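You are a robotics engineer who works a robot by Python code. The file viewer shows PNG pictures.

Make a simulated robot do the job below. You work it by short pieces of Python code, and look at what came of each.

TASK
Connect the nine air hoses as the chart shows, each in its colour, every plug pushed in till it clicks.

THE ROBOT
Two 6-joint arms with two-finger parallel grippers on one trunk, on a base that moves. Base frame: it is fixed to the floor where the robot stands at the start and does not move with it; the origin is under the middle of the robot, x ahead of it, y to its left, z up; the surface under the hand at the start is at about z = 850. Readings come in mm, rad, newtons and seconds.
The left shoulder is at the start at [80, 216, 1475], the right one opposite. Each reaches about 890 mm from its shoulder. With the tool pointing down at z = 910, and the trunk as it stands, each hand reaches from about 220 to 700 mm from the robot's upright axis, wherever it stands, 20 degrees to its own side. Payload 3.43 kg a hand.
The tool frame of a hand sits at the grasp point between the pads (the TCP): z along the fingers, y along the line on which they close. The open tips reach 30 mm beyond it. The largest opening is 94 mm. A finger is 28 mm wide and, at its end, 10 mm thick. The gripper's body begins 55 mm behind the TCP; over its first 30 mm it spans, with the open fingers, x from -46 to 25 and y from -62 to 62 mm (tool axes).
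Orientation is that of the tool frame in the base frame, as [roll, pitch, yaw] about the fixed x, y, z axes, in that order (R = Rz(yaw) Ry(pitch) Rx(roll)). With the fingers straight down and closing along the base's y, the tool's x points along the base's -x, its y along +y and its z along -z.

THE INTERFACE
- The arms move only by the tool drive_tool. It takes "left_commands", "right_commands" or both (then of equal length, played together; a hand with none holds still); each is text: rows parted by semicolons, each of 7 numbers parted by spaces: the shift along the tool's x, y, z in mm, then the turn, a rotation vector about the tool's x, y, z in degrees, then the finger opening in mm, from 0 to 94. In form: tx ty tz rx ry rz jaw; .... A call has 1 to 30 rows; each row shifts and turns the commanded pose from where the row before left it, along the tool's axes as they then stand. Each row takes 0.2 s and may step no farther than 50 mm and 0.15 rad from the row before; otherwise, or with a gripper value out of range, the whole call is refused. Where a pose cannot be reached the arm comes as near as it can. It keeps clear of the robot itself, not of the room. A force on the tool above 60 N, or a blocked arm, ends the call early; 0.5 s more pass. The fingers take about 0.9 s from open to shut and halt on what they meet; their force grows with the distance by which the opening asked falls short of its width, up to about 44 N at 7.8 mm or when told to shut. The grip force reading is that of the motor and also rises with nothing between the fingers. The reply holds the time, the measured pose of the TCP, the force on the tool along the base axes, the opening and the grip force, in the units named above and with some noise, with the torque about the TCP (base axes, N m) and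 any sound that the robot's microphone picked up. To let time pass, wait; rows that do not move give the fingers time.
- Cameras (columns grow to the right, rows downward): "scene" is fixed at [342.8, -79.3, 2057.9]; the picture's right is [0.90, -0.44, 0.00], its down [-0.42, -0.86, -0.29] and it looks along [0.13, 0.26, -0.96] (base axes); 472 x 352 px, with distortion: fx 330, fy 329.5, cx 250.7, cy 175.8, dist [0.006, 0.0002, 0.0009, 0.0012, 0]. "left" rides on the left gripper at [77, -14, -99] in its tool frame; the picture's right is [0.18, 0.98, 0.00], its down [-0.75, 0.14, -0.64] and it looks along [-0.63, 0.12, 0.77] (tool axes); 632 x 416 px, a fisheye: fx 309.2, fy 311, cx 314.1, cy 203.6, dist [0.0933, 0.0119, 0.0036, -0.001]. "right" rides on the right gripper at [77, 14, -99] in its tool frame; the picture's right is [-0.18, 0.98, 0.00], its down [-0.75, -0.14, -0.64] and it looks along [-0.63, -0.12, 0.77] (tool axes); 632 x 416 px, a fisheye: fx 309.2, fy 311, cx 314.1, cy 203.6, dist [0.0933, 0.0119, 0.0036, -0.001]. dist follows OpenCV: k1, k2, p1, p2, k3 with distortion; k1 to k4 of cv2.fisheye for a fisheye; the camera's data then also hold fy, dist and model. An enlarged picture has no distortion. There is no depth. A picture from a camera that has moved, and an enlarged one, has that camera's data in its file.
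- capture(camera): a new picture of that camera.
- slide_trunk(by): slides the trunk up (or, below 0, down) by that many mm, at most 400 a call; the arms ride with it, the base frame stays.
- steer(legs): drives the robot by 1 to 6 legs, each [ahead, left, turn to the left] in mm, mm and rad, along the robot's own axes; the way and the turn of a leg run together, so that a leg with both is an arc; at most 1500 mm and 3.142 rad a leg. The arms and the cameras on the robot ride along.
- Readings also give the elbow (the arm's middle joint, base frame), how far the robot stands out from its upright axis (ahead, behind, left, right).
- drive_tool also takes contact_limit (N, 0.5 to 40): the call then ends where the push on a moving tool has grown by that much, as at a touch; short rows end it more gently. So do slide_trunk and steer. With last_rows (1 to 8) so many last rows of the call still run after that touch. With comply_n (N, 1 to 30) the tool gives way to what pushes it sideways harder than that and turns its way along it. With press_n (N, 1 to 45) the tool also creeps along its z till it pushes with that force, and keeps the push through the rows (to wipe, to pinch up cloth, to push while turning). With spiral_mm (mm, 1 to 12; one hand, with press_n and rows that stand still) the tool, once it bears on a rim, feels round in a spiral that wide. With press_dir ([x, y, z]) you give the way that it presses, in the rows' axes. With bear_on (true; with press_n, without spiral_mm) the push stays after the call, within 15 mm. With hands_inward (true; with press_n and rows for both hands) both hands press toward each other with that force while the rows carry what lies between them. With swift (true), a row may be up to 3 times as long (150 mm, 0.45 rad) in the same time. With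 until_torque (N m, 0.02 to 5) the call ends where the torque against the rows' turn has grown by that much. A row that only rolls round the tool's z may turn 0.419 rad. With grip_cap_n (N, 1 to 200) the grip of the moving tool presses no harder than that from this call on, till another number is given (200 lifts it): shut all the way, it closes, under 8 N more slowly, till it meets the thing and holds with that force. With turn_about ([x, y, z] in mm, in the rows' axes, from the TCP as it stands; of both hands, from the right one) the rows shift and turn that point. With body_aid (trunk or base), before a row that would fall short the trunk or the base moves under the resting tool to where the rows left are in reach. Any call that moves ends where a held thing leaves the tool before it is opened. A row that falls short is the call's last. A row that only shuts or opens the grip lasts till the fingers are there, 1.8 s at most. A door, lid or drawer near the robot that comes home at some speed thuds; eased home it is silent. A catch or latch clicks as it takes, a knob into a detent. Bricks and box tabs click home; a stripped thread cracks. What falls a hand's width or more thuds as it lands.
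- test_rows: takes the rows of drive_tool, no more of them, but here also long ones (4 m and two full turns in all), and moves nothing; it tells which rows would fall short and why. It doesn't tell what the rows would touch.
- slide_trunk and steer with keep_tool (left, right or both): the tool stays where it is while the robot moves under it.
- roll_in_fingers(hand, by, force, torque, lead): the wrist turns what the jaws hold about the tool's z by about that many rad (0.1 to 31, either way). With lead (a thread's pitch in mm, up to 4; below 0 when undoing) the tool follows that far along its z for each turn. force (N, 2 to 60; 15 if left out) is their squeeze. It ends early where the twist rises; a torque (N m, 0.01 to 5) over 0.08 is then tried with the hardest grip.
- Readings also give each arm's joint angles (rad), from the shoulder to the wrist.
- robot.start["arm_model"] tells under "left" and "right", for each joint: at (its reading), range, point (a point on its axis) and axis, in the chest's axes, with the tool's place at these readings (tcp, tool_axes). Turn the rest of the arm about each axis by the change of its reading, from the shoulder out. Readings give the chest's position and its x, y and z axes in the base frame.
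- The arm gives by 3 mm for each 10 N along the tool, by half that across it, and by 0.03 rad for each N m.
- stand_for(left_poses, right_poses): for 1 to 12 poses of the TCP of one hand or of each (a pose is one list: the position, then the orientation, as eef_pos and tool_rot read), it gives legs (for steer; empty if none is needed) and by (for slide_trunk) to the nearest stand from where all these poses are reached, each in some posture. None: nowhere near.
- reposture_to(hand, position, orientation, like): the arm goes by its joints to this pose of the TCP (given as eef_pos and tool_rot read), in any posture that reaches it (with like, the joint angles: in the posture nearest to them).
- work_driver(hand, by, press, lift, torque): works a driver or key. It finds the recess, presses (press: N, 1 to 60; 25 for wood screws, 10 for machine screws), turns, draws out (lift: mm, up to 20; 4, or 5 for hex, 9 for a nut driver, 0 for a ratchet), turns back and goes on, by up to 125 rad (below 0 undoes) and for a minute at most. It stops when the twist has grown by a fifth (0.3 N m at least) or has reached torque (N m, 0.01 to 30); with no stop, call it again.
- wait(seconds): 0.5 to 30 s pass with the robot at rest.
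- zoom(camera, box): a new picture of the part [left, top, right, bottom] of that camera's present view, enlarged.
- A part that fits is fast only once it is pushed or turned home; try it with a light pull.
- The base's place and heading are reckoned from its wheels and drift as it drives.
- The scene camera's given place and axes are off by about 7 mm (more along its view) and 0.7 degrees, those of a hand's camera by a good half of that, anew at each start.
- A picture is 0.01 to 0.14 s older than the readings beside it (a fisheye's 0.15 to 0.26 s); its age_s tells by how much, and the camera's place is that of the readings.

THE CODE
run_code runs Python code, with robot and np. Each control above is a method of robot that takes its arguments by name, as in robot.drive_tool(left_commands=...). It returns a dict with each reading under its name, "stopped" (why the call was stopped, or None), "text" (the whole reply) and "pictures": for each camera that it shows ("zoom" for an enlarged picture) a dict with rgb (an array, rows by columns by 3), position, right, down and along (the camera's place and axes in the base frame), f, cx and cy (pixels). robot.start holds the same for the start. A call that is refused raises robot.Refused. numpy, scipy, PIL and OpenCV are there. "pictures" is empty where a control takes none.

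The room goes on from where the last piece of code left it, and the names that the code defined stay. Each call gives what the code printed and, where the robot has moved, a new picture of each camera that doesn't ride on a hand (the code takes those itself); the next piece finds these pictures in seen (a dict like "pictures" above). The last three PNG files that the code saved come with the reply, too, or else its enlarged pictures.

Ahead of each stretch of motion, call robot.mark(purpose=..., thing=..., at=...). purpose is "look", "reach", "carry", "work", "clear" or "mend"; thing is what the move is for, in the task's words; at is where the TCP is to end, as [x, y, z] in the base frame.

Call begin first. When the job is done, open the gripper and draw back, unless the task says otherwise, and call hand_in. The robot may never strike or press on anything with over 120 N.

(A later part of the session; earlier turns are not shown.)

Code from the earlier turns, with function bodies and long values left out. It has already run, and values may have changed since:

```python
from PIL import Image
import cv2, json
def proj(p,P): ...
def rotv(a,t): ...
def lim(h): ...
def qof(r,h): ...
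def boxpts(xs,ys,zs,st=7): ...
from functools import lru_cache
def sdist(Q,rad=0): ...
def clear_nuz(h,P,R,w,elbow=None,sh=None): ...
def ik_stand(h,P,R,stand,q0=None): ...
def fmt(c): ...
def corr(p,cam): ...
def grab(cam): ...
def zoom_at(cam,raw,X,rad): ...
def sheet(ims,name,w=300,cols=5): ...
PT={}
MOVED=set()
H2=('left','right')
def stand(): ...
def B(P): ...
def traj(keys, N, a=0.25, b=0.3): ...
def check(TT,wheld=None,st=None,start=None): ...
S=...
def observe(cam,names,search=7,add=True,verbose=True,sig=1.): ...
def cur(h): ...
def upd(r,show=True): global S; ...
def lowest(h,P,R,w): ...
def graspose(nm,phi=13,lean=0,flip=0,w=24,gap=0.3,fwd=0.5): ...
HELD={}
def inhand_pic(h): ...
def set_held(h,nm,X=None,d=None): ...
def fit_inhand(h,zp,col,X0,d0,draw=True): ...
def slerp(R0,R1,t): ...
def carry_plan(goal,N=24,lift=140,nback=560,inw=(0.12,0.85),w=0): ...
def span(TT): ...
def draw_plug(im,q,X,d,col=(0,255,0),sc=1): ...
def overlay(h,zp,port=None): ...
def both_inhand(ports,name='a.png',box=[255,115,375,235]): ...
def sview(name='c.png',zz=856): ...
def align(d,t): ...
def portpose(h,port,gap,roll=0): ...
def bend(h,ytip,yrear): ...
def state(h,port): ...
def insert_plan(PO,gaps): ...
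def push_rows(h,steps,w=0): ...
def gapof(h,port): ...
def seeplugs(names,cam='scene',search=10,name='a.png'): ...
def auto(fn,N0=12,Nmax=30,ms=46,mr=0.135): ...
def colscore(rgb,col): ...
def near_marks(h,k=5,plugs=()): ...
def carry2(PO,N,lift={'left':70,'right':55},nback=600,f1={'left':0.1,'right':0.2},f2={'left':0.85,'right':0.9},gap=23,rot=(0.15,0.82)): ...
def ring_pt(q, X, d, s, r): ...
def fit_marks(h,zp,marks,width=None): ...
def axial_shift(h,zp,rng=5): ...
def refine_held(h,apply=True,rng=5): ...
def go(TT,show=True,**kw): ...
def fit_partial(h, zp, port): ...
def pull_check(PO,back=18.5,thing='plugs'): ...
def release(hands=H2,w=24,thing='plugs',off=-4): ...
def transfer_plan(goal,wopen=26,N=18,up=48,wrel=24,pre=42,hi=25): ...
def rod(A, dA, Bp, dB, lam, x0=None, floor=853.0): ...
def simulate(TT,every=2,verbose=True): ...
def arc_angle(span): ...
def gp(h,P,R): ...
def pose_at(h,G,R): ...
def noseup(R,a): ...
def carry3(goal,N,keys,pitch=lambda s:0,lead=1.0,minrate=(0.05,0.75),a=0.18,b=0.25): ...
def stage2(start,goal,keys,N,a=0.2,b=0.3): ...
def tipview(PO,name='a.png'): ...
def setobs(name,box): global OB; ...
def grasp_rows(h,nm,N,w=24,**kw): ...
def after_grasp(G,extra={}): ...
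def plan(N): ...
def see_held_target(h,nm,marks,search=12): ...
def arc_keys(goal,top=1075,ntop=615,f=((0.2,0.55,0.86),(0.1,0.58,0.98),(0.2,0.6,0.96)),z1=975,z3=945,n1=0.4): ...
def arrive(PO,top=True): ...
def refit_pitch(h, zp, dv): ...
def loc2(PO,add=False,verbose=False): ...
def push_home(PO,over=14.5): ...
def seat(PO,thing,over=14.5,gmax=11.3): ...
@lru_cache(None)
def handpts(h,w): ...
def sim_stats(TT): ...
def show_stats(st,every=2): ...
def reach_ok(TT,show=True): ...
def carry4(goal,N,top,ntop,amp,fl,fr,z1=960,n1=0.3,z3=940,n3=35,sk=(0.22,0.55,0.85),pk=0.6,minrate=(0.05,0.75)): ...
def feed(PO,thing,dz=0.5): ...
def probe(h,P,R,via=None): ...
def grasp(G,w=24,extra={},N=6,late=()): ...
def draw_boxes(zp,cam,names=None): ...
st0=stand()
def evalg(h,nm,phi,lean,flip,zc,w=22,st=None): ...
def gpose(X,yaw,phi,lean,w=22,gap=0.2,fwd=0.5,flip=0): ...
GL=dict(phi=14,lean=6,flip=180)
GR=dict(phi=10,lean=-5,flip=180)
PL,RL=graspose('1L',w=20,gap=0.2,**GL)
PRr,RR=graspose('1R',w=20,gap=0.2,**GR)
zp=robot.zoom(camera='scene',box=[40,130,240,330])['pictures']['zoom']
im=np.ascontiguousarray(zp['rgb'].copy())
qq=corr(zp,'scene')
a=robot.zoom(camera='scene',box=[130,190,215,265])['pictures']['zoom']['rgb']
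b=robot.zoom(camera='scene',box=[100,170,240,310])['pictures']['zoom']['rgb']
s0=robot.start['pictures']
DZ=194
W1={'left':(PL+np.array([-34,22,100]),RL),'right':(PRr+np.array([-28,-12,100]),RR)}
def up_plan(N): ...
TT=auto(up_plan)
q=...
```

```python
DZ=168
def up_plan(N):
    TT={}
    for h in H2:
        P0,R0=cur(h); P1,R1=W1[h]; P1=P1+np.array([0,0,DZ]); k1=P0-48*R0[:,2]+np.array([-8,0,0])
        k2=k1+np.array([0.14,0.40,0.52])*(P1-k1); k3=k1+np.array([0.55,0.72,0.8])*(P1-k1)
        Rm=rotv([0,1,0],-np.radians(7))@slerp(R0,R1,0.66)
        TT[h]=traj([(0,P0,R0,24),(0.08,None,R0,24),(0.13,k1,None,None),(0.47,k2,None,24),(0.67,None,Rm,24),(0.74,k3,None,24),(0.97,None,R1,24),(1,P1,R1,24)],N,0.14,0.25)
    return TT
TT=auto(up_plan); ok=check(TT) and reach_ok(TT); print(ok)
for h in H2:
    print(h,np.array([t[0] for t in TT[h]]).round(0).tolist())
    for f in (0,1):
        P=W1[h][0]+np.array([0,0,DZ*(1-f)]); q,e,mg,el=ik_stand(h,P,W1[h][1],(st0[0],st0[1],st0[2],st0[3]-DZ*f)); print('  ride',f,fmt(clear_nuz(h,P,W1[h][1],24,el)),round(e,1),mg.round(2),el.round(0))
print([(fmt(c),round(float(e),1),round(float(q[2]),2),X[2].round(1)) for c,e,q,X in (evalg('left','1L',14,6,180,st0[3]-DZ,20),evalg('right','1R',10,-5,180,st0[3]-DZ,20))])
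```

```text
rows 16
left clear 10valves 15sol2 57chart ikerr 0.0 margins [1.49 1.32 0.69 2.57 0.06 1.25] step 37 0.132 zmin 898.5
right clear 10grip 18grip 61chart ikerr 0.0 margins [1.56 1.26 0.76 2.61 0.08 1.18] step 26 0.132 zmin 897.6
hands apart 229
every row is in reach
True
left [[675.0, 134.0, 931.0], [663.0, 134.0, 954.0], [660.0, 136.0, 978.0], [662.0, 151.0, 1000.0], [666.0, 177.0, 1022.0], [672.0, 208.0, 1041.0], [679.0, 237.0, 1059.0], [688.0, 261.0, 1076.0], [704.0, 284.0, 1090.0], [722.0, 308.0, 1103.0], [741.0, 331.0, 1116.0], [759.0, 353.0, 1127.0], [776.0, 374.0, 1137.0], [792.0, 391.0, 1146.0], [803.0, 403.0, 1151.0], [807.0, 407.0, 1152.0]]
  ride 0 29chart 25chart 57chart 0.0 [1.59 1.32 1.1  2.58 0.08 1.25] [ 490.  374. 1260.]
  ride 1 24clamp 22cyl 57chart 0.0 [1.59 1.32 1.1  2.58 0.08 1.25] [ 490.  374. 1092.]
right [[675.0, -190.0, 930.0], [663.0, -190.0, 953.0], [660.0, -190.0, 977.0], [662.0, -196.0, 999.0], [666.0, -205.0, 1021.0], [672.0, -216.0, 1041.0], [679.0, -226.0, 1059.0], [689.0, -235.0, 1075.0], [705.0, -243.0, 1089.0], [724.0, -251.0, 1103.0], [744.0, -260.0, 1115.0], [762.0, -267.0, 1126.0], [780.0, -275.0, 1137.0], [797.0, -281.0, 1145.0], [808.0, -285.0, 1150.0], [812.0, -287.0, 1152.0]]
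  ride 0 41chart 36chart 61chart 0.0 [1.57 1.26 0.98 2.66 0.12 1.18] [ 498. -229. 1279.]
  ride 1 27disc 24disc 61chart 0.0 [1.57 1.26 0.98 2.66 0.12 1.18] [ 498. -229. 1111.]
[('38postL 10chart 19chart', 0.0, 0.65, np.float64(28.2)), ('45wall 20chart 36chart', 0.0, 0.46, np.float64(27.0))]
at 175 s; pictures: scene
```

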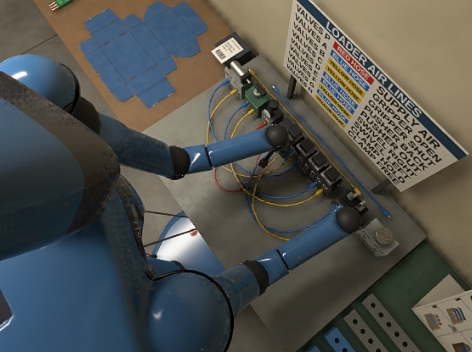

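```python
release(thing='yellow plugs')
TT=auto(up_plan)
if check(TT) and reach_ok(TT):
    robot.mark(purpose='reach',thing='plugs of the blue hose behind the valves',at=B(PL))
    go(TT)
    Image.fromarray(np.vstack([np.hstack([grab(h)['rgb'] for h in H2]),np.hstack([draw_boxes(robot.zoom(camera=h,box=[120,0,512,258])['pictures']['zoom'],h) for h in H2])])).save('a.png')
```

```text
t 176.5 stopped: None
  left tcp [680.6 134.3 921.6] F [-0.7  0.6 -0.2] w 23.8 g 0.1 raw-cam [0.6 1.1 0.7] fk [0.9 0.3 0.9]
  right tcp [ 680.5 -189.9  920. ] F [-0.7  0.2  0.3] w 23.8 g 0.1 raw-cam [ 0.1 -1.2  1.3] fk [ 1.6 -0.3  1.4]
  > left_mean force: [0.65, 0.53, -0.85]
  > right_mean force: [-0.54, 0.07, -0.35]
rows 16
left clear 9valves 15sol2 57chart ikerr 0.0 margins [1.5  1.32 0.7  2.57 0.07 1.25] step 37 0.132 zmin 898.4
right clear 9grip 17grip 61chart ikerr 0.0 margins [1.56 1.26 0.77 2.62 0.09 1.19] step 26 0.132 zmin 896.9
hands apart 229
every row is in reach
t 180.1 stopped: None
  left tcp [ 807.7  406.  1149.1] F [-0.1 -0.4 -0.2] w 23.8 g 0.0 raw-cam [-0.5  0.4  0.1] fk [0.7 0.1 1. ]
  right tcp [ 810.5 -287.8 1152.4] F [-0.5 -0.1 -0.5] w 23.8 g 0.1 raw-cam [-0.6  0.3  0.3] fk [ 1.6 -0.   1.4]
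   err left [ 1.  -0.7 -3.2] [-0.22  0.33 -0.25]
   err right [-1.3 -1.2  0.9] [-0.31  0.61 -0.11]
at 180 s; pictures: scene, a.png
```

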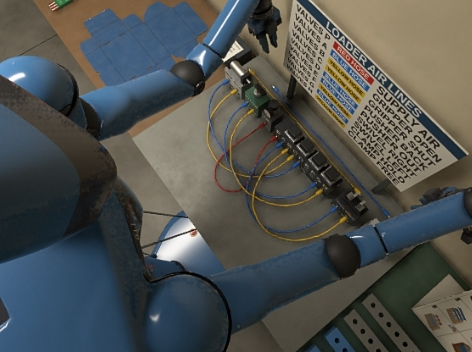

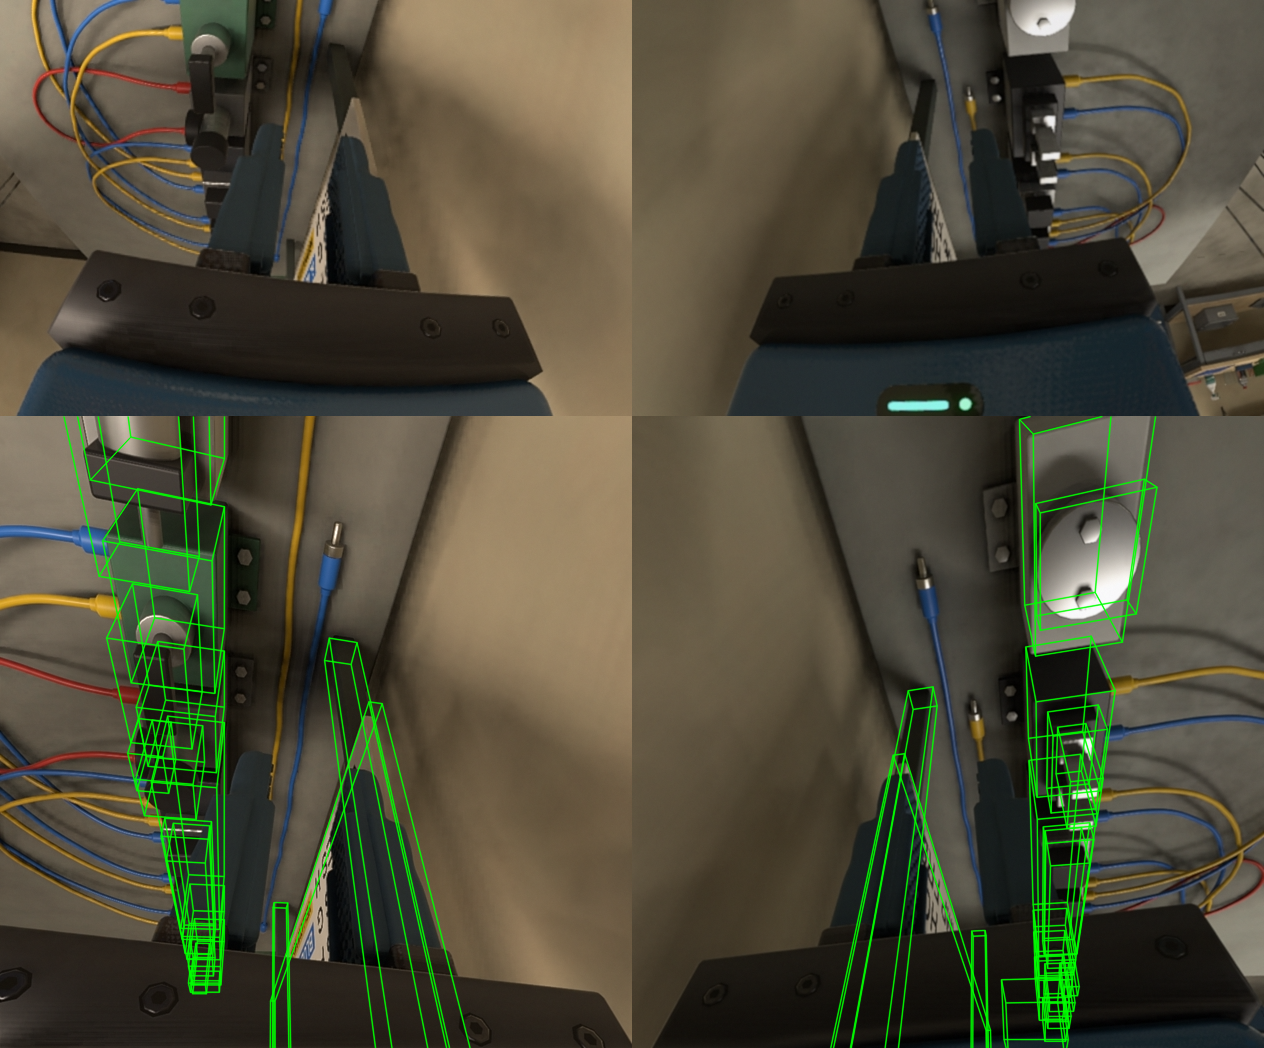

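```python
def zb(cam,X,rad,names=None):
    zp=zoom_at(cam,grab(cam),np.array(X,float),rad); return zp,draw_boxes(zp,cam,names)
def fit(im,H=500): return np.array(Image.fromarray(im).resize((int(im.shape[1]*H/im.shape[0]),H),Image.LANCZOS))
row1=[fit(zb('left',[857,373,1016],35,['chart'])[1]),fit(zb('right',[857,-233,1016],35,['chart'])[1]),fit(zb('right',[745,-170,970],70,['grip','griptop','gripjaw'])[1])]
def hand_overlay(zp,cam,h,w):
    q=corr(zp,cam); im=np.ascontiguousarray(zp['rgb'].copy()); P,R=cur(h); s=-1 if h=='left' else 1
    for b in (((-25,25),(-47,47),(-125,-56)),((-46,-25),(-20,20),(-130,-56)),((68,104),(s*14-15,s*14+17),(-125,-90))):
        C=np.array([[b[0][i],b[1][j],b[2][k]] for i in (0,1) for j in (0,1) for k in (0,1)])@R.T+P; uv=proj(q,C)
        for i in range(8):
            for j in (1,2,4):
                if not i&j: cv2.line(im,tuple(int(round(x*16)) for x in uv[i]),tuple(int(round(x*16)) for x in uv[i|j]),(0,255,0),1,cv2.LINE_AA,4)
    return im
zp=robot.zoom(camera='scene',box=[225,0,305,60])['pictures']['zoom']
zr=robot.zoom(camera='scene',box=[402,170,472,240])['pictures']['zoom']
row2=[fit(zp['rgb']),fit(hand_overlay(zp,'scene','left',24)),fit(hand_overlay(zr,'scene','right',24))]
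Image.fromarray(np.hstack(row1)).save('a.png'); Image.fromarray(np.hstack(row2)).save('b.png')
observe('left',['1L'],search=8,add=False); observe('right',['1R'],search=8,add=False); observe('right',['2R'],search=12,add=False);
```

```text
left 1L [845.1 379.6 857.2] d [1.6 2.2 0. ] yaw 89.5 e 0.19 
right 1R [ 843.6 -270.8  857.2] d [ 1.4 -1.4  0. ] yaw -89.7 e 0.11 
right 2R [ 817.7 -145.7  857.5] d [-5.3  1.3  0. ] yaw -89.3 e 0.18
at 180 s; pictures: a.png
```

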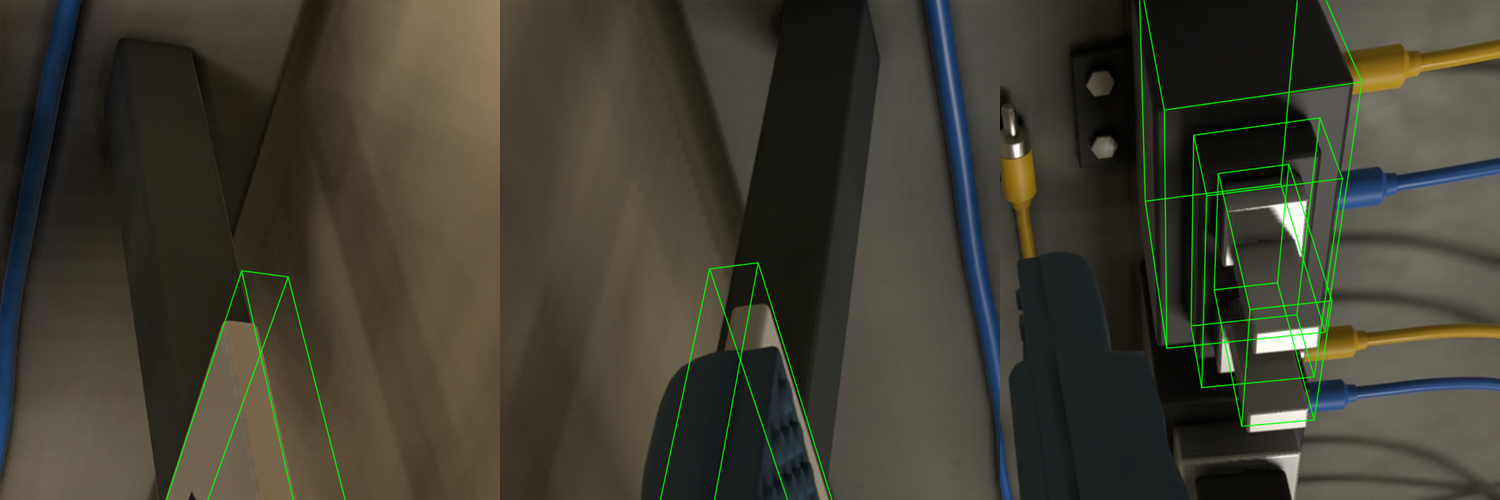

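```python
Image.fromarray(np.hstack([fit(x,420) for x in row2])).save('b.png')
ZL=zoom_at('left',grab('left'),np.array([857,373,1016.]),35); ZR=zoom_at('right',grab('right'),np.array([857,-233,1016.]),35)
SL=zoom_at('scene',grab('scene'),np.array([857,368,1018.]),30); SR=zoom_at('scene',grab('scene'),np.array([857,-228,1018.]),30)
print([z['rgb'].shape for z in (ZL,ZR,SL,SR)])
Image.fromarray(np.vstack([np.hstack([np.pad(z['rgb'],((0,640-z['rgb'].shape[0]),(0,640-z['rgb'].shape[1]),(0,0))) for z in pr]) for pr in ((ZL,ZR),(SL,SR))])).save('a.png')
```

```text
[(632, 632, 3), (632, 632, 3), (351, 472, 3), (351, 472, 3)]
at 180 s; pictures: b.png, a.png
```

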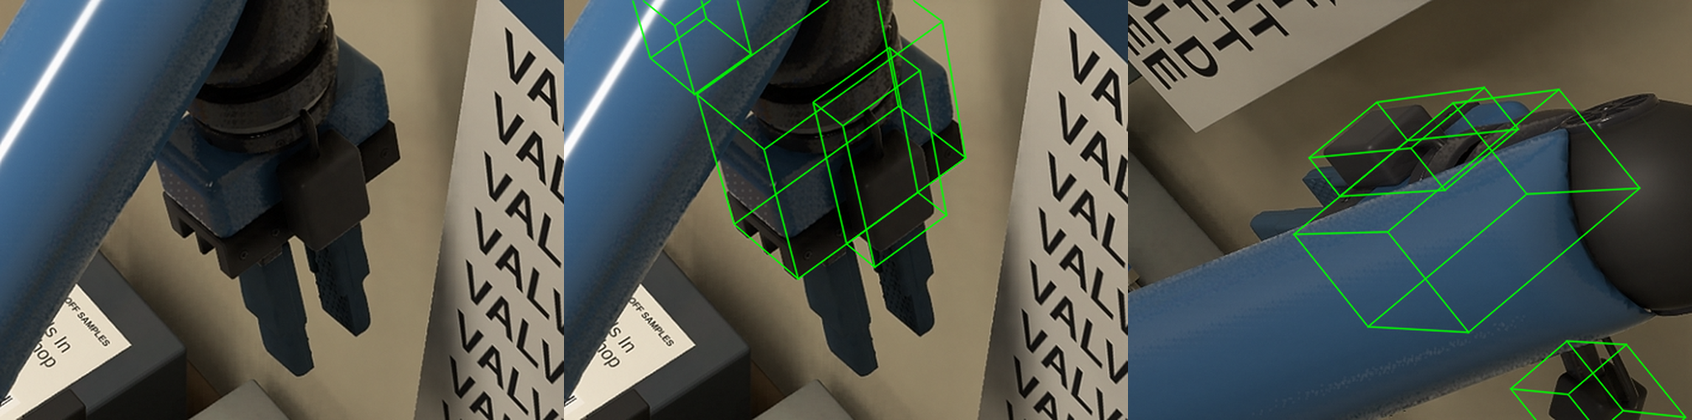

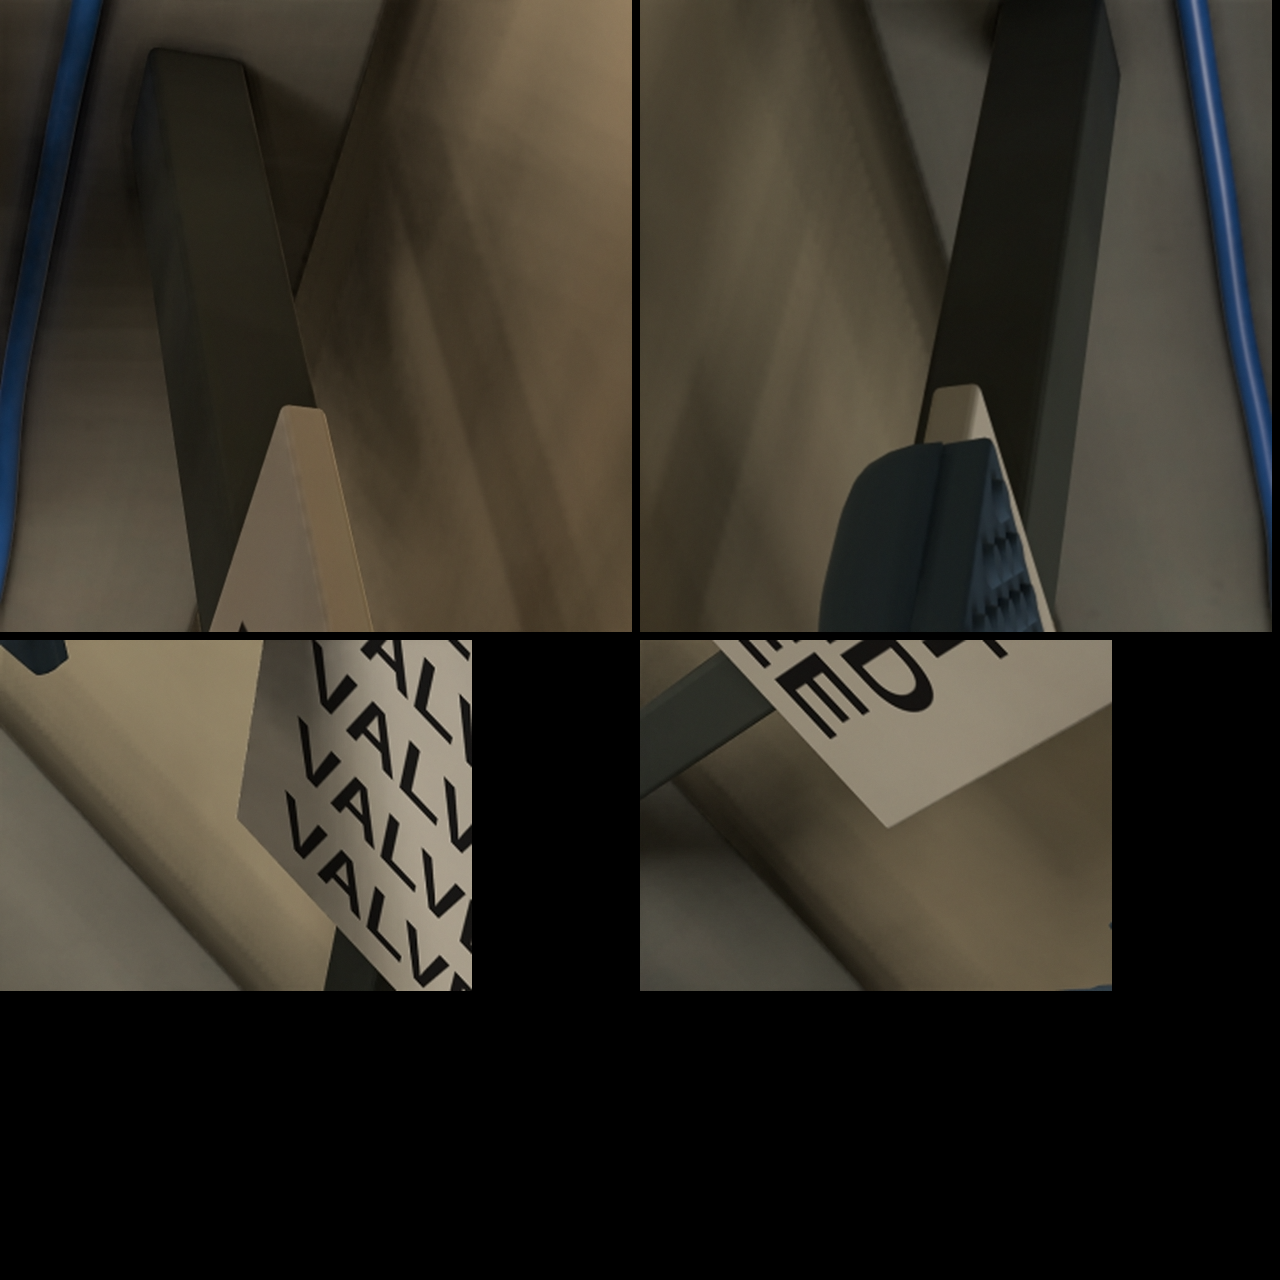

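```python
def ray(zp,cam,uv):
    q=corr(zp,cam); d=q['right']*(uv[0]-q['cx'])/q['f']+q['down']*(uv[1]-q['cy'])/q.get('fy',q['f'])+q['along']; return q['position'],d/np.linalg.norm(d)
def tri(*rs):
    A=sum(np.eye(3)-np.outer(d,d) for c,d in rs); b=sum((np.eye(3)-np.outer(d,d))@c for c,d in rs); X=np.linalg.solve(A,b)
    return X.round(1),[round(float(np.linalg.norm(np.cross(X-c,d))),1) for c,d in rs]
def onz(r,z): c,d=r; return (c+d*(z-c[2])/d[2]).round(1)
print(tri(ray(ZL,'left',(282,405)),ray(SL,'scene',(237,178))),tri(ray(ZR,'right',(339,384)),ray(SR,'scene',(248,188))))
print('post L',onz(ray(ZL,'left',(151,47)),850),onz(ray(ZL,'left',(243,62)),850),onz(ray(ZL,'left',(132,130)),850),'post R',onz(ray(ZR,'right',(480,75)),850))
HB=[((-23,23),(-47,47),(-70,-56)),((-25,25),(-44,44),(-100,-70)),((-25,25),(-36,36),(-112,-100)),((-46,-25),(-17,17),(-110,-72))]
def hand_overlay(zp,cam,h,HB,k=2):
    q=corr(zp,cam); im=np.array(Image.fromarray(zp['rgb']).resize((zp['rgb'].shape[1]*k,zp['rgb'].shape[0]*k),Image.LANCZOS)); P,R=cur(h)
    for b in HB:
        C=np.array([[b[0][i],b[1][j],b[2][kk]] for i in (0,1) for j in (0,1) for kk in (0,1)])@R.T+P; uv=(proj(q,C)+0.5)*k-0.5
        for i in range(8):
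            for j in (1,2,4):
                if not i&j: cv2.line(im,tuple(int(round(x*16)) for x in uv[i]),tuple(int(round(x*16)) for x in uv[i|j]),(0,255,0),1,cv2.LINE_AA,4)
    for t,rr in ((115,33),(130,33),(150,33)):
        a=np.linspace(0,2*np.pi,40); C=np.c_[rr*np.cos(a),rr*np.sin(a),-t+0*a]@R.T+P
        for p in (proj(q,C)+0.5)*k-0.5: cv2.circle(im,(int(p[0]),int(p[1])),1,(255,0,255),-1)
    return im
zp=robot.zoom(camera='scene',box=[235,0,295,45])['pictures']['zoom']
im=hand_overlay(zp,'scene','left',HB); im0=np.array(Image.fromarray(zp['rgb']).resize(im.shape[1::-1],Image.LANCZOS))
Image.fromarray(np.hstack([im0[:,100:850],im[:,100:850]])).save('b.png')
```

```text
(array([ 853.9,  368.3, 1023.1]), [0.3, 0.3]) (array([ 854.9, -230.3, 1023.2]), [0.3, 0.3])
post L [860.7 329.1 850. ] [880.2 329.  850. ] [860.5 311.8 850. ] post R [ 860.9 -172.6  850. ]
at 180 s; pictures: b.png
```

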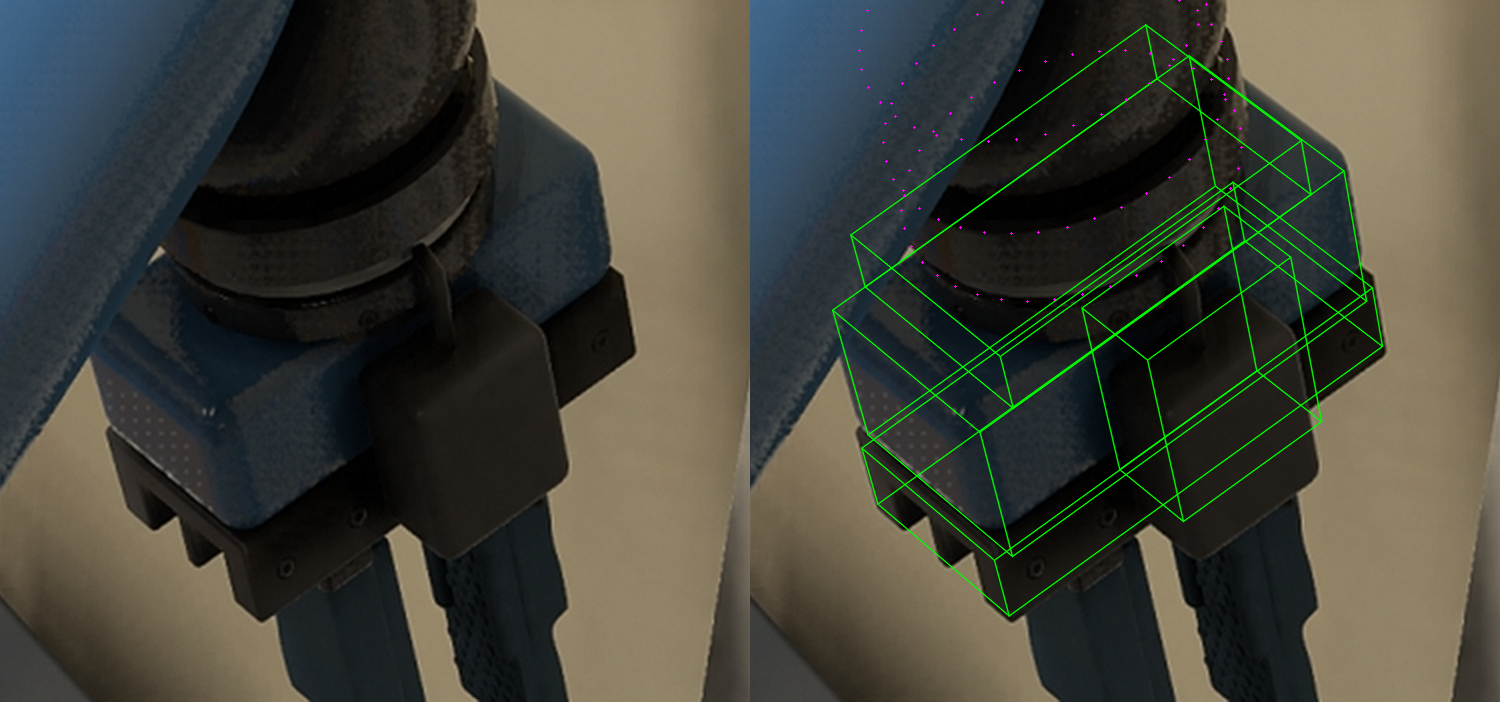

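```python
setobs('chart',[[854,862],[-231,369],[1022,1362]]); setobs('postL',[[859.5,881],[309,329.5],[850,1300]]); setobs('postR',[[859.5,881],[-193,-172],[850,1300]])
@lru_cache(None)
def handpts(h,w):
    s=-1 if h=='left' else 1
    f=[boxpts((-14,14),(w/2,w/2+7),(0,30)),boxpts((-14,14),(-w/2-7,-w/2),(0,30)),boxpts((-14,14),(w/2,w/2+11),(0,26)),boxpts((-14,14),(-w/2-11,-w/2),(0,26))]
    b=[boxpts((-14,14),(w/2,w/2+15),(-58,0)),boxpts((-14,14),(-w/2-15,-w/2),(-58,0)),boxpts((-24,24),(-47.5,47.5),(-71,-55)),boxpts((-25,25),(-45,45),(-104,-70)),boxpts((-46,-25),(-18,18),(-112,-56)),boxpts((68,104),(s*14-15,s*14+17),(-125,-90)),boxpts((25,80),(s*10-8,s*10+8),(-128,-112))]
    return np.vstack(f),np.vstack(b)
def clear_nuz(h,P,R,w,elbow=None,sh=None):
    f,b=handpts(h,int(round(w)))
    df=sdist(f@R.T+P); db=sdist(b@R.T+P); wc=P-205*R[:,2]
    Q=[P-t*R[:,2] for t in(112,124,136,148,160,175)]+[wc]; rad=[36]*6+[44]
    if elbow is not None: Q+=list(np.linspace(wc,elbow,12)[1:]); rad+=[38]*10+[48]
    return df,db,sdist(np.array(Q),np.array(rad))
for h in H2: print(h,[fmt(clear_nuz(h,cur(h)[0]-np.array([0,0,d]),cur(h)[1],24)) for d in (0,84,168)])
robot.mark(purpose='reach',thing='plugs of the blue hose behind the valves',at=B(PL))
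r=upd(robot.slide_trunk(by=-DZ)); print(stand())
ims=[]
for h,nm in (('left','1L'),('right','1R')):
    ob,im=see_held_target(h,nm,[],search=8); ims+=im
sheet(ims,'b.png')
Image.fromarray(np.vstack([np.hstack([grab(h)['rgb'] for h in H2]),np.hstack([draw_boxes(robot.zoom(camera=h,box=[120,0,512,258])['pictures']['zoom'],h) for h in H2])])).save('a.png')
```

```text
left ['27chart 28chart 50chart', '27chart 28chart 50chart', '24clamp 23cyl 50chart']
right ['43chart 37chart 56chart', '43chart 37chart 56chart', '26disc 23disc 56chart']
t 182.7 stopped: None
  left tcp [807.5 406.1 982.7] F [-0.5 -0.2  0.7] w 23.8 g 0.1 raw-cam [ 0.6  0.3 -0.5] fk [-1.   1.  -0.2]
  right tcp [ 811.6 -287.   985.6] F [-0.3  0.4  0.1] w 23.8 g 0.0 raw-cam [ 0.5 -0.2 -0.1] fk [-1.5  0.5  0.4]
(np.float64(121.55859072374166), np.float64(79.62461316237503), np.float64(-0.004631566579744987), np.float64(1307.3))
left 1L [843.5 378.6 857.2] d [-0.   1.3  0. ] yaw 90.1 e 1.01 BAD
right 1R [ 843.6 -270.1  857.2] d [ 1.5 -0.7  0. ] yaw -89.8 e 0.12 
1R [ 843.8 -270.2  857.2] -89.8
at 183 s; pictures: scene, b.png, a.png
```

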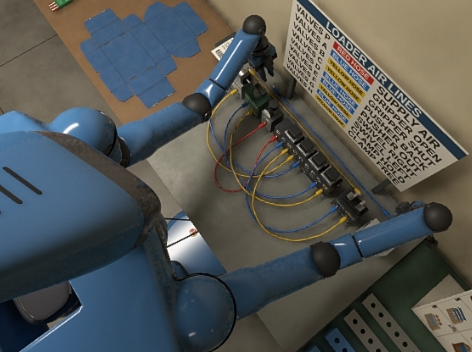

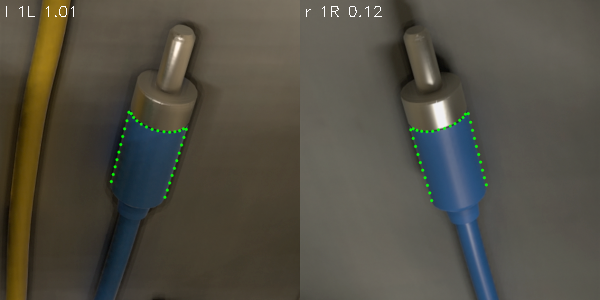

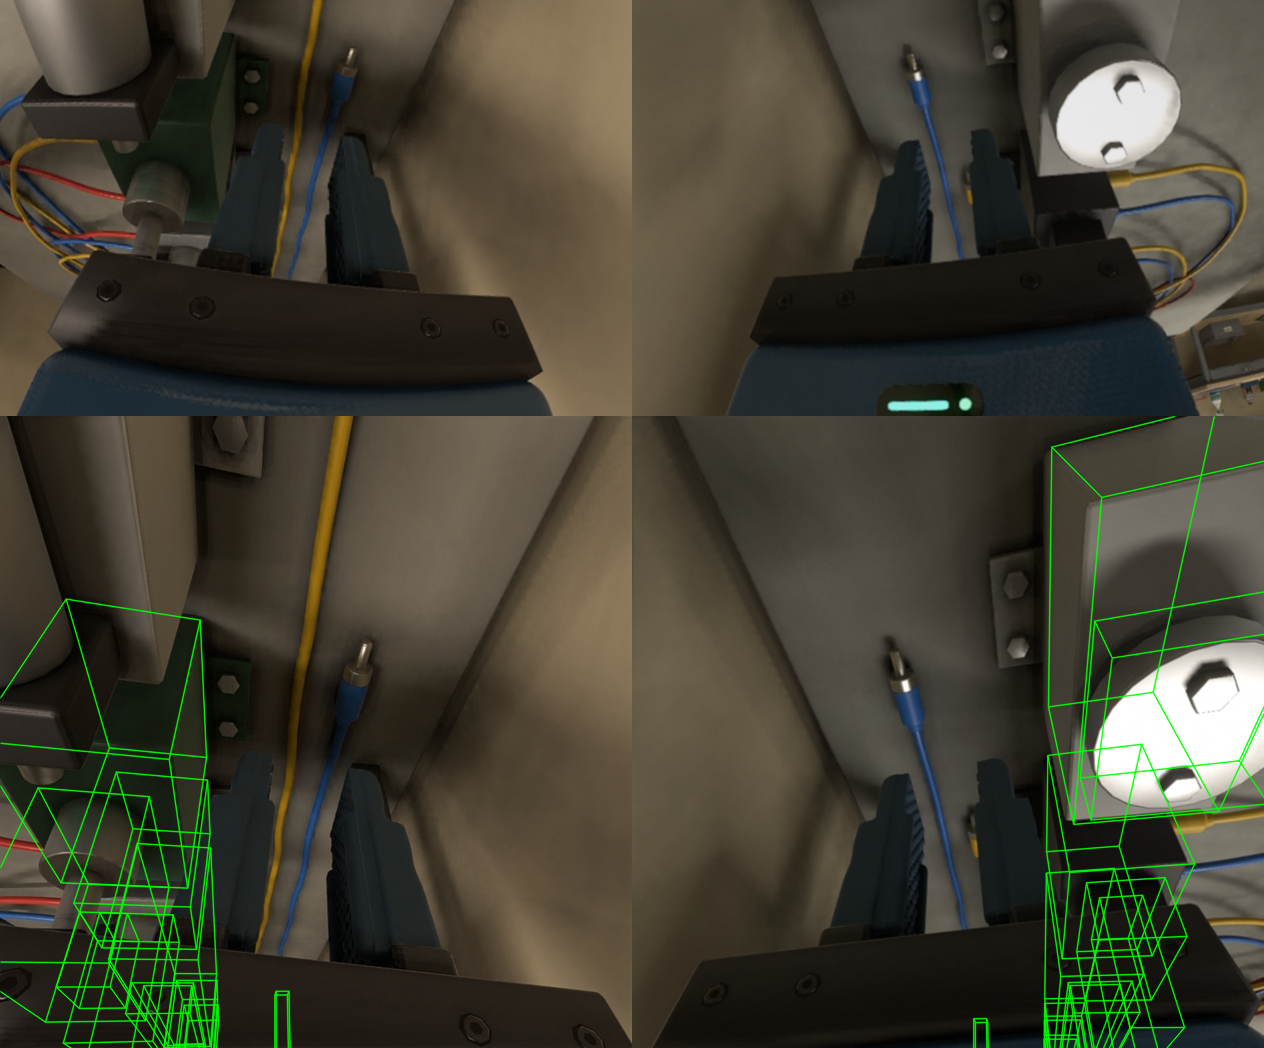

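```python
PT['1L']=np.array([844.0,378.3,857.2]); MOVED.add('1L')
PL,RL=graspose('1L',w=22,gap=0.3,**GL); PRr,RR=graspose('1R',w=22,gap=0.3,**GR)
def down(N):
    TT={}
    for h,P,R in (('left',PL,RL),('right',PRr,RR)):
        P0,R0=cur(h); TT[h]=traj([(0,P0,R0,24),(0.42,P-72*R[:,2]+np.array([-9,0,0]),R,23),(1,P-36*R[:,2],R,22)],N,0.25,0.35)
    return TT
TT=down(5)
if check(TT) and reach_ok(TT):
    go(TT); ims=[]
    for h,nm in (('left','1L'),('right','1R')):
        ob,im=see_held_target(h,nm,[],search=5); ims+=im
    sheet(ims,'b.png')
    Image.fromarray(np.hstack([grab(h)['rgb'] for h in H2])).save('a.png')
```

```text
left clear 30clamp 10chart 23chart ikerr 0.0 margins [1.6  1.24 0.71 2.59 0.15 1.2 ] step 20 0.004 zmin 885.0
right clear 31disc 22disc 39chart ikerr 0.0 margins [1.57 1.15 0.54 2.67 0.18 1.14] step 20 0.007 zmin 885.6
hands apart 513
every row is in reach
t 184.4 stopped: None
  left tcp [836.2 392.5 918.6] F [-0.2 -0.1  1. ] w 21.7 g 0.1 raw-cam [0.7 1.2 0.8] fk [2.4 1.  0.4]
  right tcp [ 838.3 -280.9  917.9] F [-1.8  0.7  0.6] w 21.5 g 0.1 raw-cam [ 0.5 -0.4 -0.6] fk [1.5 0.1 1.7]
   err left [-1.3 -1.8 -0.7] [-0.31  0.23  0.26]
   err right [-0.1  0.8 -1.1] [ 0.12 -0.24 -0.05]
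left 1L [842.8 378.  857.2] d [-1.2 -0.3  0. ] yaw 90.1 e 0.43 BAD
right 1R [ 843.9 -270.   857.2] d [0.1 0.2 0. ] yaw -89.6 e 0.14 
1R [ 844.1 -270.4  857.2] -89.6
at 184 s; pictures: scene, b.png, a.png
```

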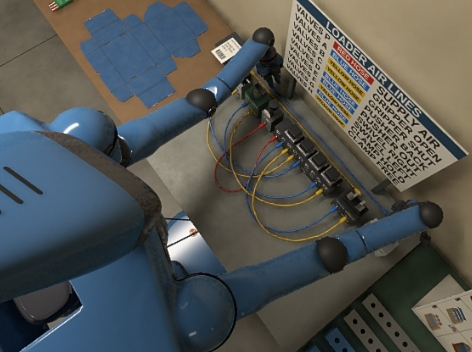

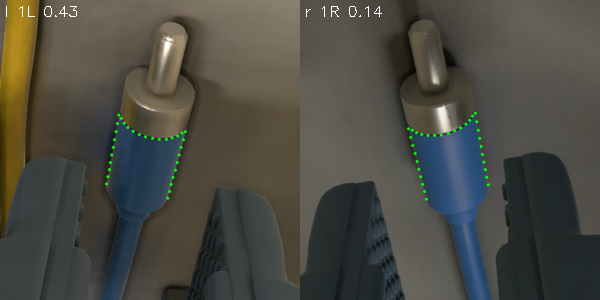

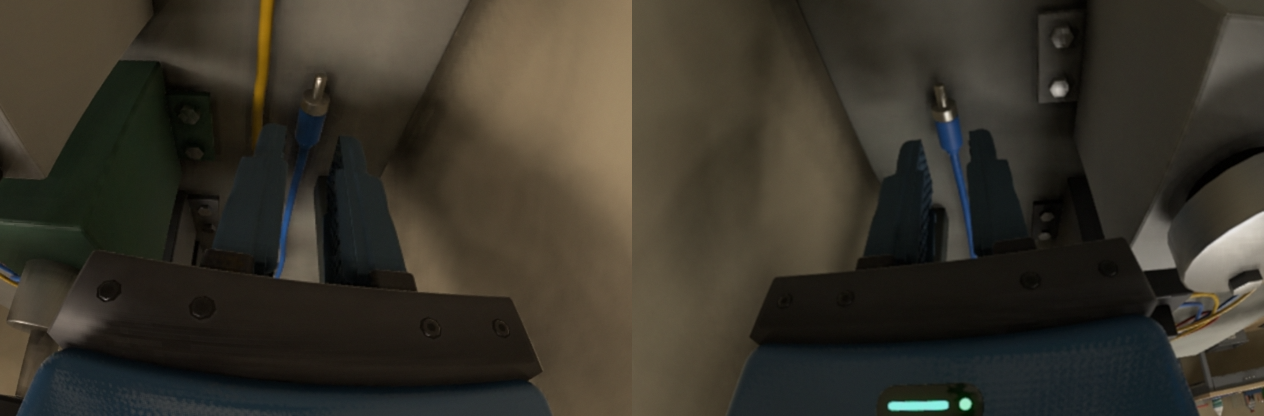

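```python
PT['1L']=np.array([843.0,378.0,857.2])
grasp({'left':('1L',dict(GL,gap=0.0)),'right':('1R',dict(GR,gap=0.1))},w=21,N=5)
for h in H2: print(h,HELD[h]['X'].round(1),HELD[h]['d'].round(2))
```

```text
left clear 35postL 10chart 20chart ikerr 0.0 margins [1.63 1.23 0.59 2.6  0.38 1.18] step 9 0.003 zmin 850.0
right clear 42wall 22chart 36chart ikerr 0.0 margins [1.59 1.07 0.27 2.67 0.46 1.11] step 9 0.002 zmin 850.1
hands apart 509
every row is in reach
t 187.1 stopped: None
  left tcp [840.8 386.2 884.1] F [ 0.5 -0.9  1.7] w 12.7 g 43.6 raw-cam [ 0.4 -0.1  0.2] fk [2.  0.7 1.9]
  right tcp [ 840.2 -275.7  884. ] F [0.1 1.4 1. ] w 12.7 g 44.1 raw-cam [ 1.  -0.4 -1.2] fk [ 2.1 -0.6  1.1]
  > left_mean force: [-0.3, -0.36, 1.77]
  > right_mean force: [0.18, 0.25, 0.46]
   err left [ 0.7  1.  -0.1] [ 0.01 -0.08 -0.26]
   err right [-1.6 -0.1  0.5] [-0.17  0.   -0.26]
left [] [840.8 386.2 884.1] low 850.3
left holds 1L [-1.46  0.   28.14] phi -166.0
left axial shift 0.40 (contrast 1.67)
right [] [ 840.2 -275.7  884. ] low 851.0
right holds 1R [-0.59  0.   27.59] phi -170.2
right axial shift -0.60 (contrast 1.44)
left [-1.1  0.  28. ] [ 0.97  0.   -0.24]
right [-1.2  0.  27.7] [ 0.99  0.   -0.17]
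at 187 s; pictures: scene, a.png
```

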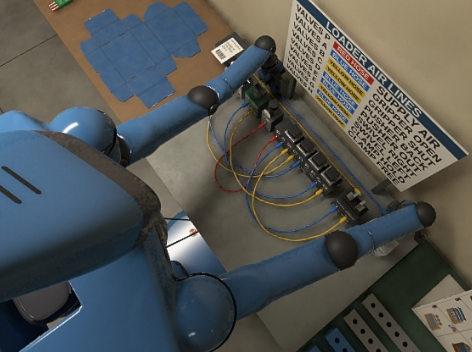

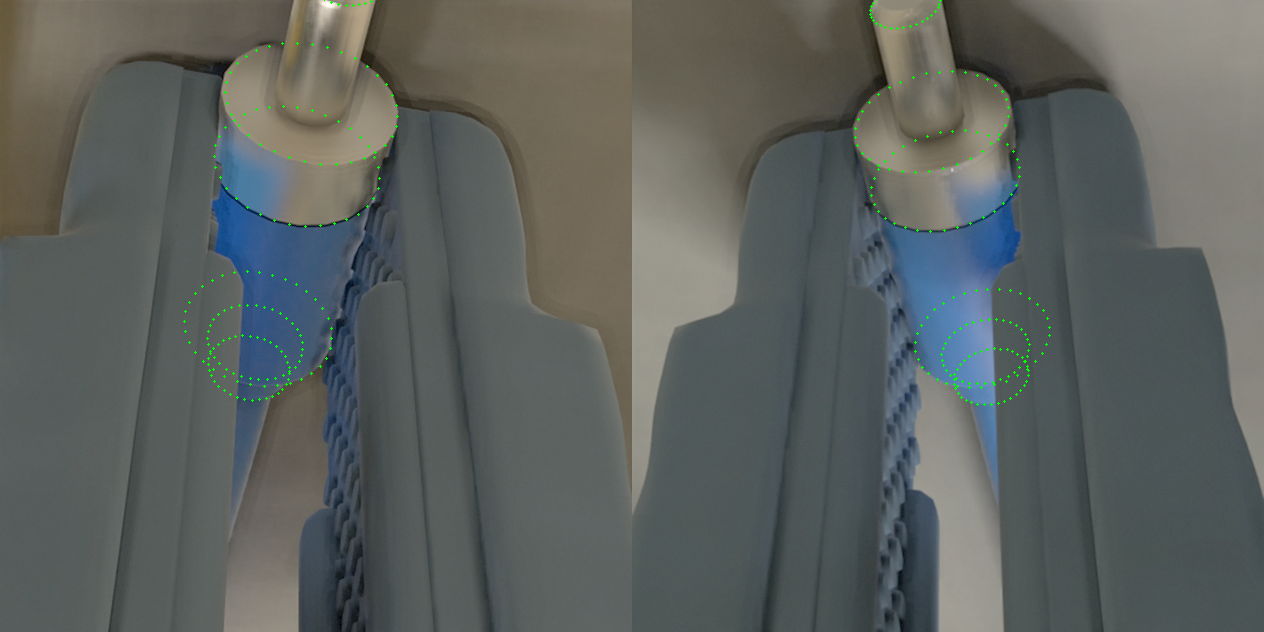

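```python
LK={'left':[(0,0,0),(20,-6,3),(40,-11,7),(60,-16,10),(80,-26,12),(100,-38,12)],'right':[(0,0,0),(20,-6,6),(40,-12,13),(60,-21,18),(80,-31,20),(100,-38,20)]}
TT={}
for h in H2:
    P0,R0=cur(h); TT[h]=traj([(dz/100,P0+np.array([dn,du,dz]),R0,0) for dz,dn,du in LK[h]],7,0.3,0.3)
ok=check(TT) and reach_ok(TT); st=sim_stats(TT); show_stats(st,1)
for h in H2: print(h,[fmt(clear_nuz(h,TT[h][-1][0]+np.array([0,0,d]),TT[h][-1][1],14)) for d in (0,40,84,168)])
```

```text
left clear 25clamp 10clamptop 21chart ikerr 0.0 margins [1.6  1.23 0.61 2.58 0.09 1.18] step 20 0 zmin 856.9
right clear 24swivel 11chart 26chart ikerr 1509.7 margins [1.29 0.   0.   0.94 0.   0.  ] step 21 0.0 zmin 857.6
hands apart 587
max pitch 8.0
0 pitch 3.6 yaw 0.3 mid 841 56 853 low 853 span 615
1 pitch 5.7 yaw 0.6 mid 836 60 853 low 853 span 613
2 pitch 7.4 yaw 0.8 mid 831 65 853 low 853 span 610
3 pitch 8.0 yaw 1.0 mid 825 68 865 low 865 span 608
4 pitch 8.0 yaw 1.0 mid 816 70 884 low 884 span 608
5 pitch 8.0 yaw 0.9 mid 808 70 900 low 900 span 608
6 pitch 8.0 yaw 0.8 mid 805 70 906 low 906 span 608
left ['25clamp 22chart 48chart', '31clamptop 22chart 48chart', '32chart 22chart 48chart', '32chart 22chart 48chart']
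right ['24swivel 14chart 39chart', '35chart 14chart 39chart', '33chart 14chart 39chart', '33chart 14chart 39chart']
at 187 s; pictures: none, as the robot has not moved
```

```python
print(S['right_joint angles'],S['left_joint angles'],S['right_elbow'],S['chest position']); print(reach_ok(TT))
q=qof(S,'right'); st_=stand()
for P,R,w in TT['right']:
    q,e,mg,el=ik_stand('right',P,R,st_,q); print(q.round(2),round(e,1))
print(qof(S,'right'), lim('right'))
```

```text
[0.267, 1.14, 0.0, 0.208, 0.195, -1.314, -1.901] [0.232, 0.962, 0.0, 0.569, 0.262, -1.487, -1.833] [565.0, -120.7, 1191.6] [105.4, 100.8, 1310.0]
every row is in reach
True
[ 0.45  2.16  0.03  1.08 -0.88 -3.  ] 1367.0
[ 0.55  2.16  0.03  1.93 -2.01 -3.  ] 1509.7
[ 0.48  2.16  0.03  1.35 -0.7  -3.  ] 1429.7
[ 0.57  2.16  0.03  1.65 -2.01 -3.  ] 1349.8
[ 0.48  2.16  0.03  1.66 -0.67 -3.  ] 1464.1
[ 0.58  2.16  0.03  1.45 -2.   -3.  ] 1227.1
[ 0.49  2.16  0.03  1.9  -0.7  -3.  ] 1493.8
[ 0.267  1.14   0.208  0.195 -1.314 -1.901] [[-1.8675   1.8675 ]
 [-1.15192  2.16421]
 [ 0.03491  2.56563]
 [-2.86234  2.86234]
 [-2.00713  2.00713]
 [-3.00197  3.00197]]
at 187 s; pictures: scene
```

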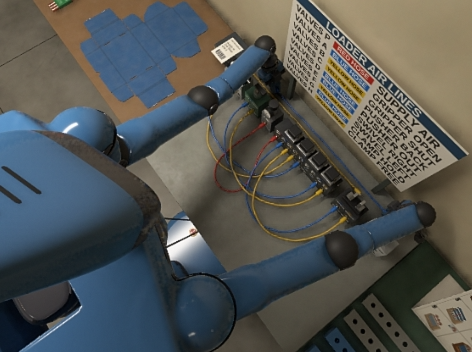

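```python
_iks=ik_stand
def ik_stand(h,P,R,stand,q0=None):
    if q0 is not None and q0[2]<0.5: q0=np.array(q0); q0[1]-=(0.5-q0[2])*0.45; q0[4]-=(0.5-q0[2])*0.55; q0[2]=0.5
    return _iks(h,P,R,stand,q0)
if check(TT):
    robot.mark(purpose='carry',thing='blue hose out from behind the valves to the front of the bench',at=B(np.array([412,305,884.])))
    r=go(TT); 
    ims=[overlay(h,robot.zoom(camera=h,box=[255,115,375,235])['pictures']['zoom']) for h in H2]; Image.fromarray(np.hstack(ims)).save('a.png')
    Image.fromarray(np.hstack([grab(h)['rgb'] for h in H2])).save('b.png')
```

```text
left clear 25clamp 10clamptop 21chart ikerr 0.0 margins [1.6  1.23 0.61 2.58 0.09 1.18] step 20 0 zmin 856.9
right clear 24swivel 11chart 26chart ikerr 0.0 margins [1.6  1.15 0.45 2.66 0.09 1.14] step 21 0.0 zmin 857.6
hands apart 496
t 188.9 stopped: None
  left tcp [803.3 397.3 982.3] F [-0.2  0.  -0.5] w 13.1 g 44.0 raw-cam [0.4 0.1 0.2] fk [0.7 0.8 1.5]
  right tcp [ 802.9 -256.9  982.3] F [0.2 0.1 0.7] w 12.7 g 44.2 raw-cam [ 1.1 -1.5  0.6] fk [ 0.5 -1.1 -0.4]
   err left [ 0.5 -0.9 -1.7] [0.11 0.05 0.04]
   err right [ 0.7 -1.2 -1.7] [-0.04  0.09  0.12]
at 189 s; pictures: scene, a.png, b.png
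```

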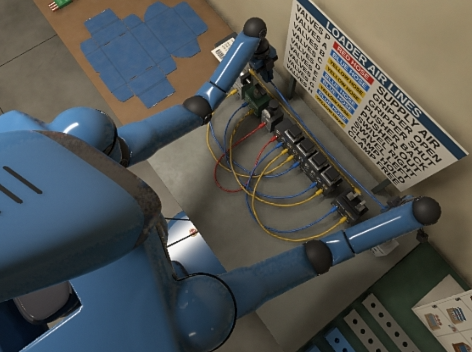

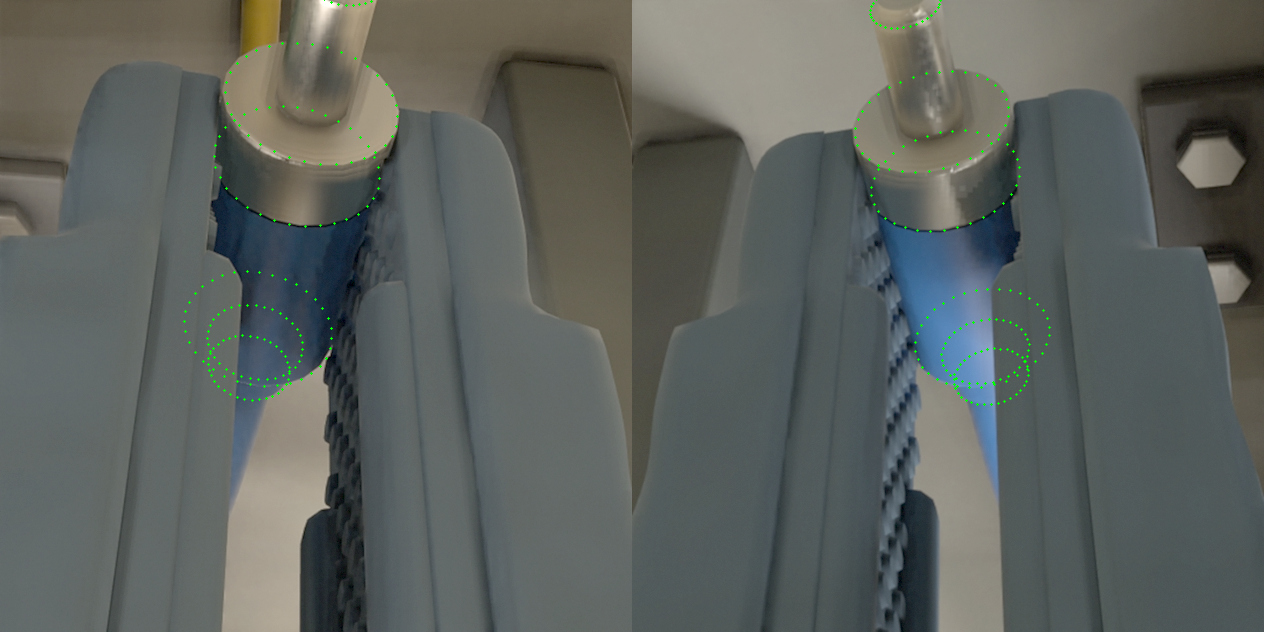

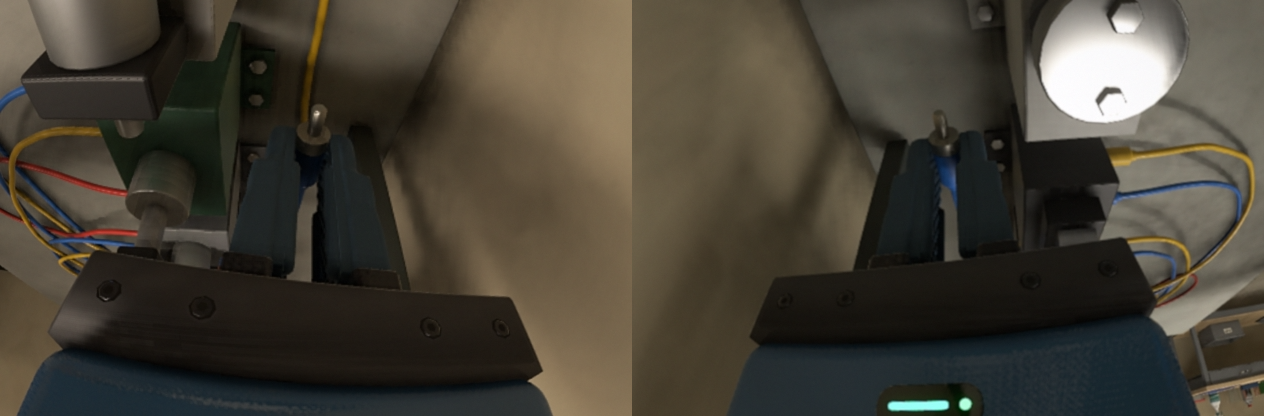

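```python
ZG=zoom_at('right',grab('right'),np.array([764,-217,947.]),60)
Image.fromarray(np.hstack([ZG['rgb'],draw_boxes(ZG,'right',['grip','griptop','gripjaw','valves'])])).save('a.png')
r=upd(robot.slide_trunk(by=round(1475-stand()[3]))); print(stand())
```

```text
t 191.6 stopped: None
  left tcp [ 803.6  397.4 1149.3] F [-0.1 -0.6 -0.1] w 13.1 g 44.5 raw-cam [ 0.9  0.4 -1.4] fk [ 1.5  0.6 -0.1]
  right tcp [ 803.4 -257.2 1149.7] F [-0.3 -0.1  0.4] w 12.7 g 43.6 raw-cam [ 0.1 -0.3 -0.5] fk [ 0.7  0.2 -1.7]
(np.float64(123.38265773986512), np.float64(78.54629061290736), np.float64(-0.004631566579744987), np.float64(1470.4))
at 192 s; pictures: scene, a.png
```

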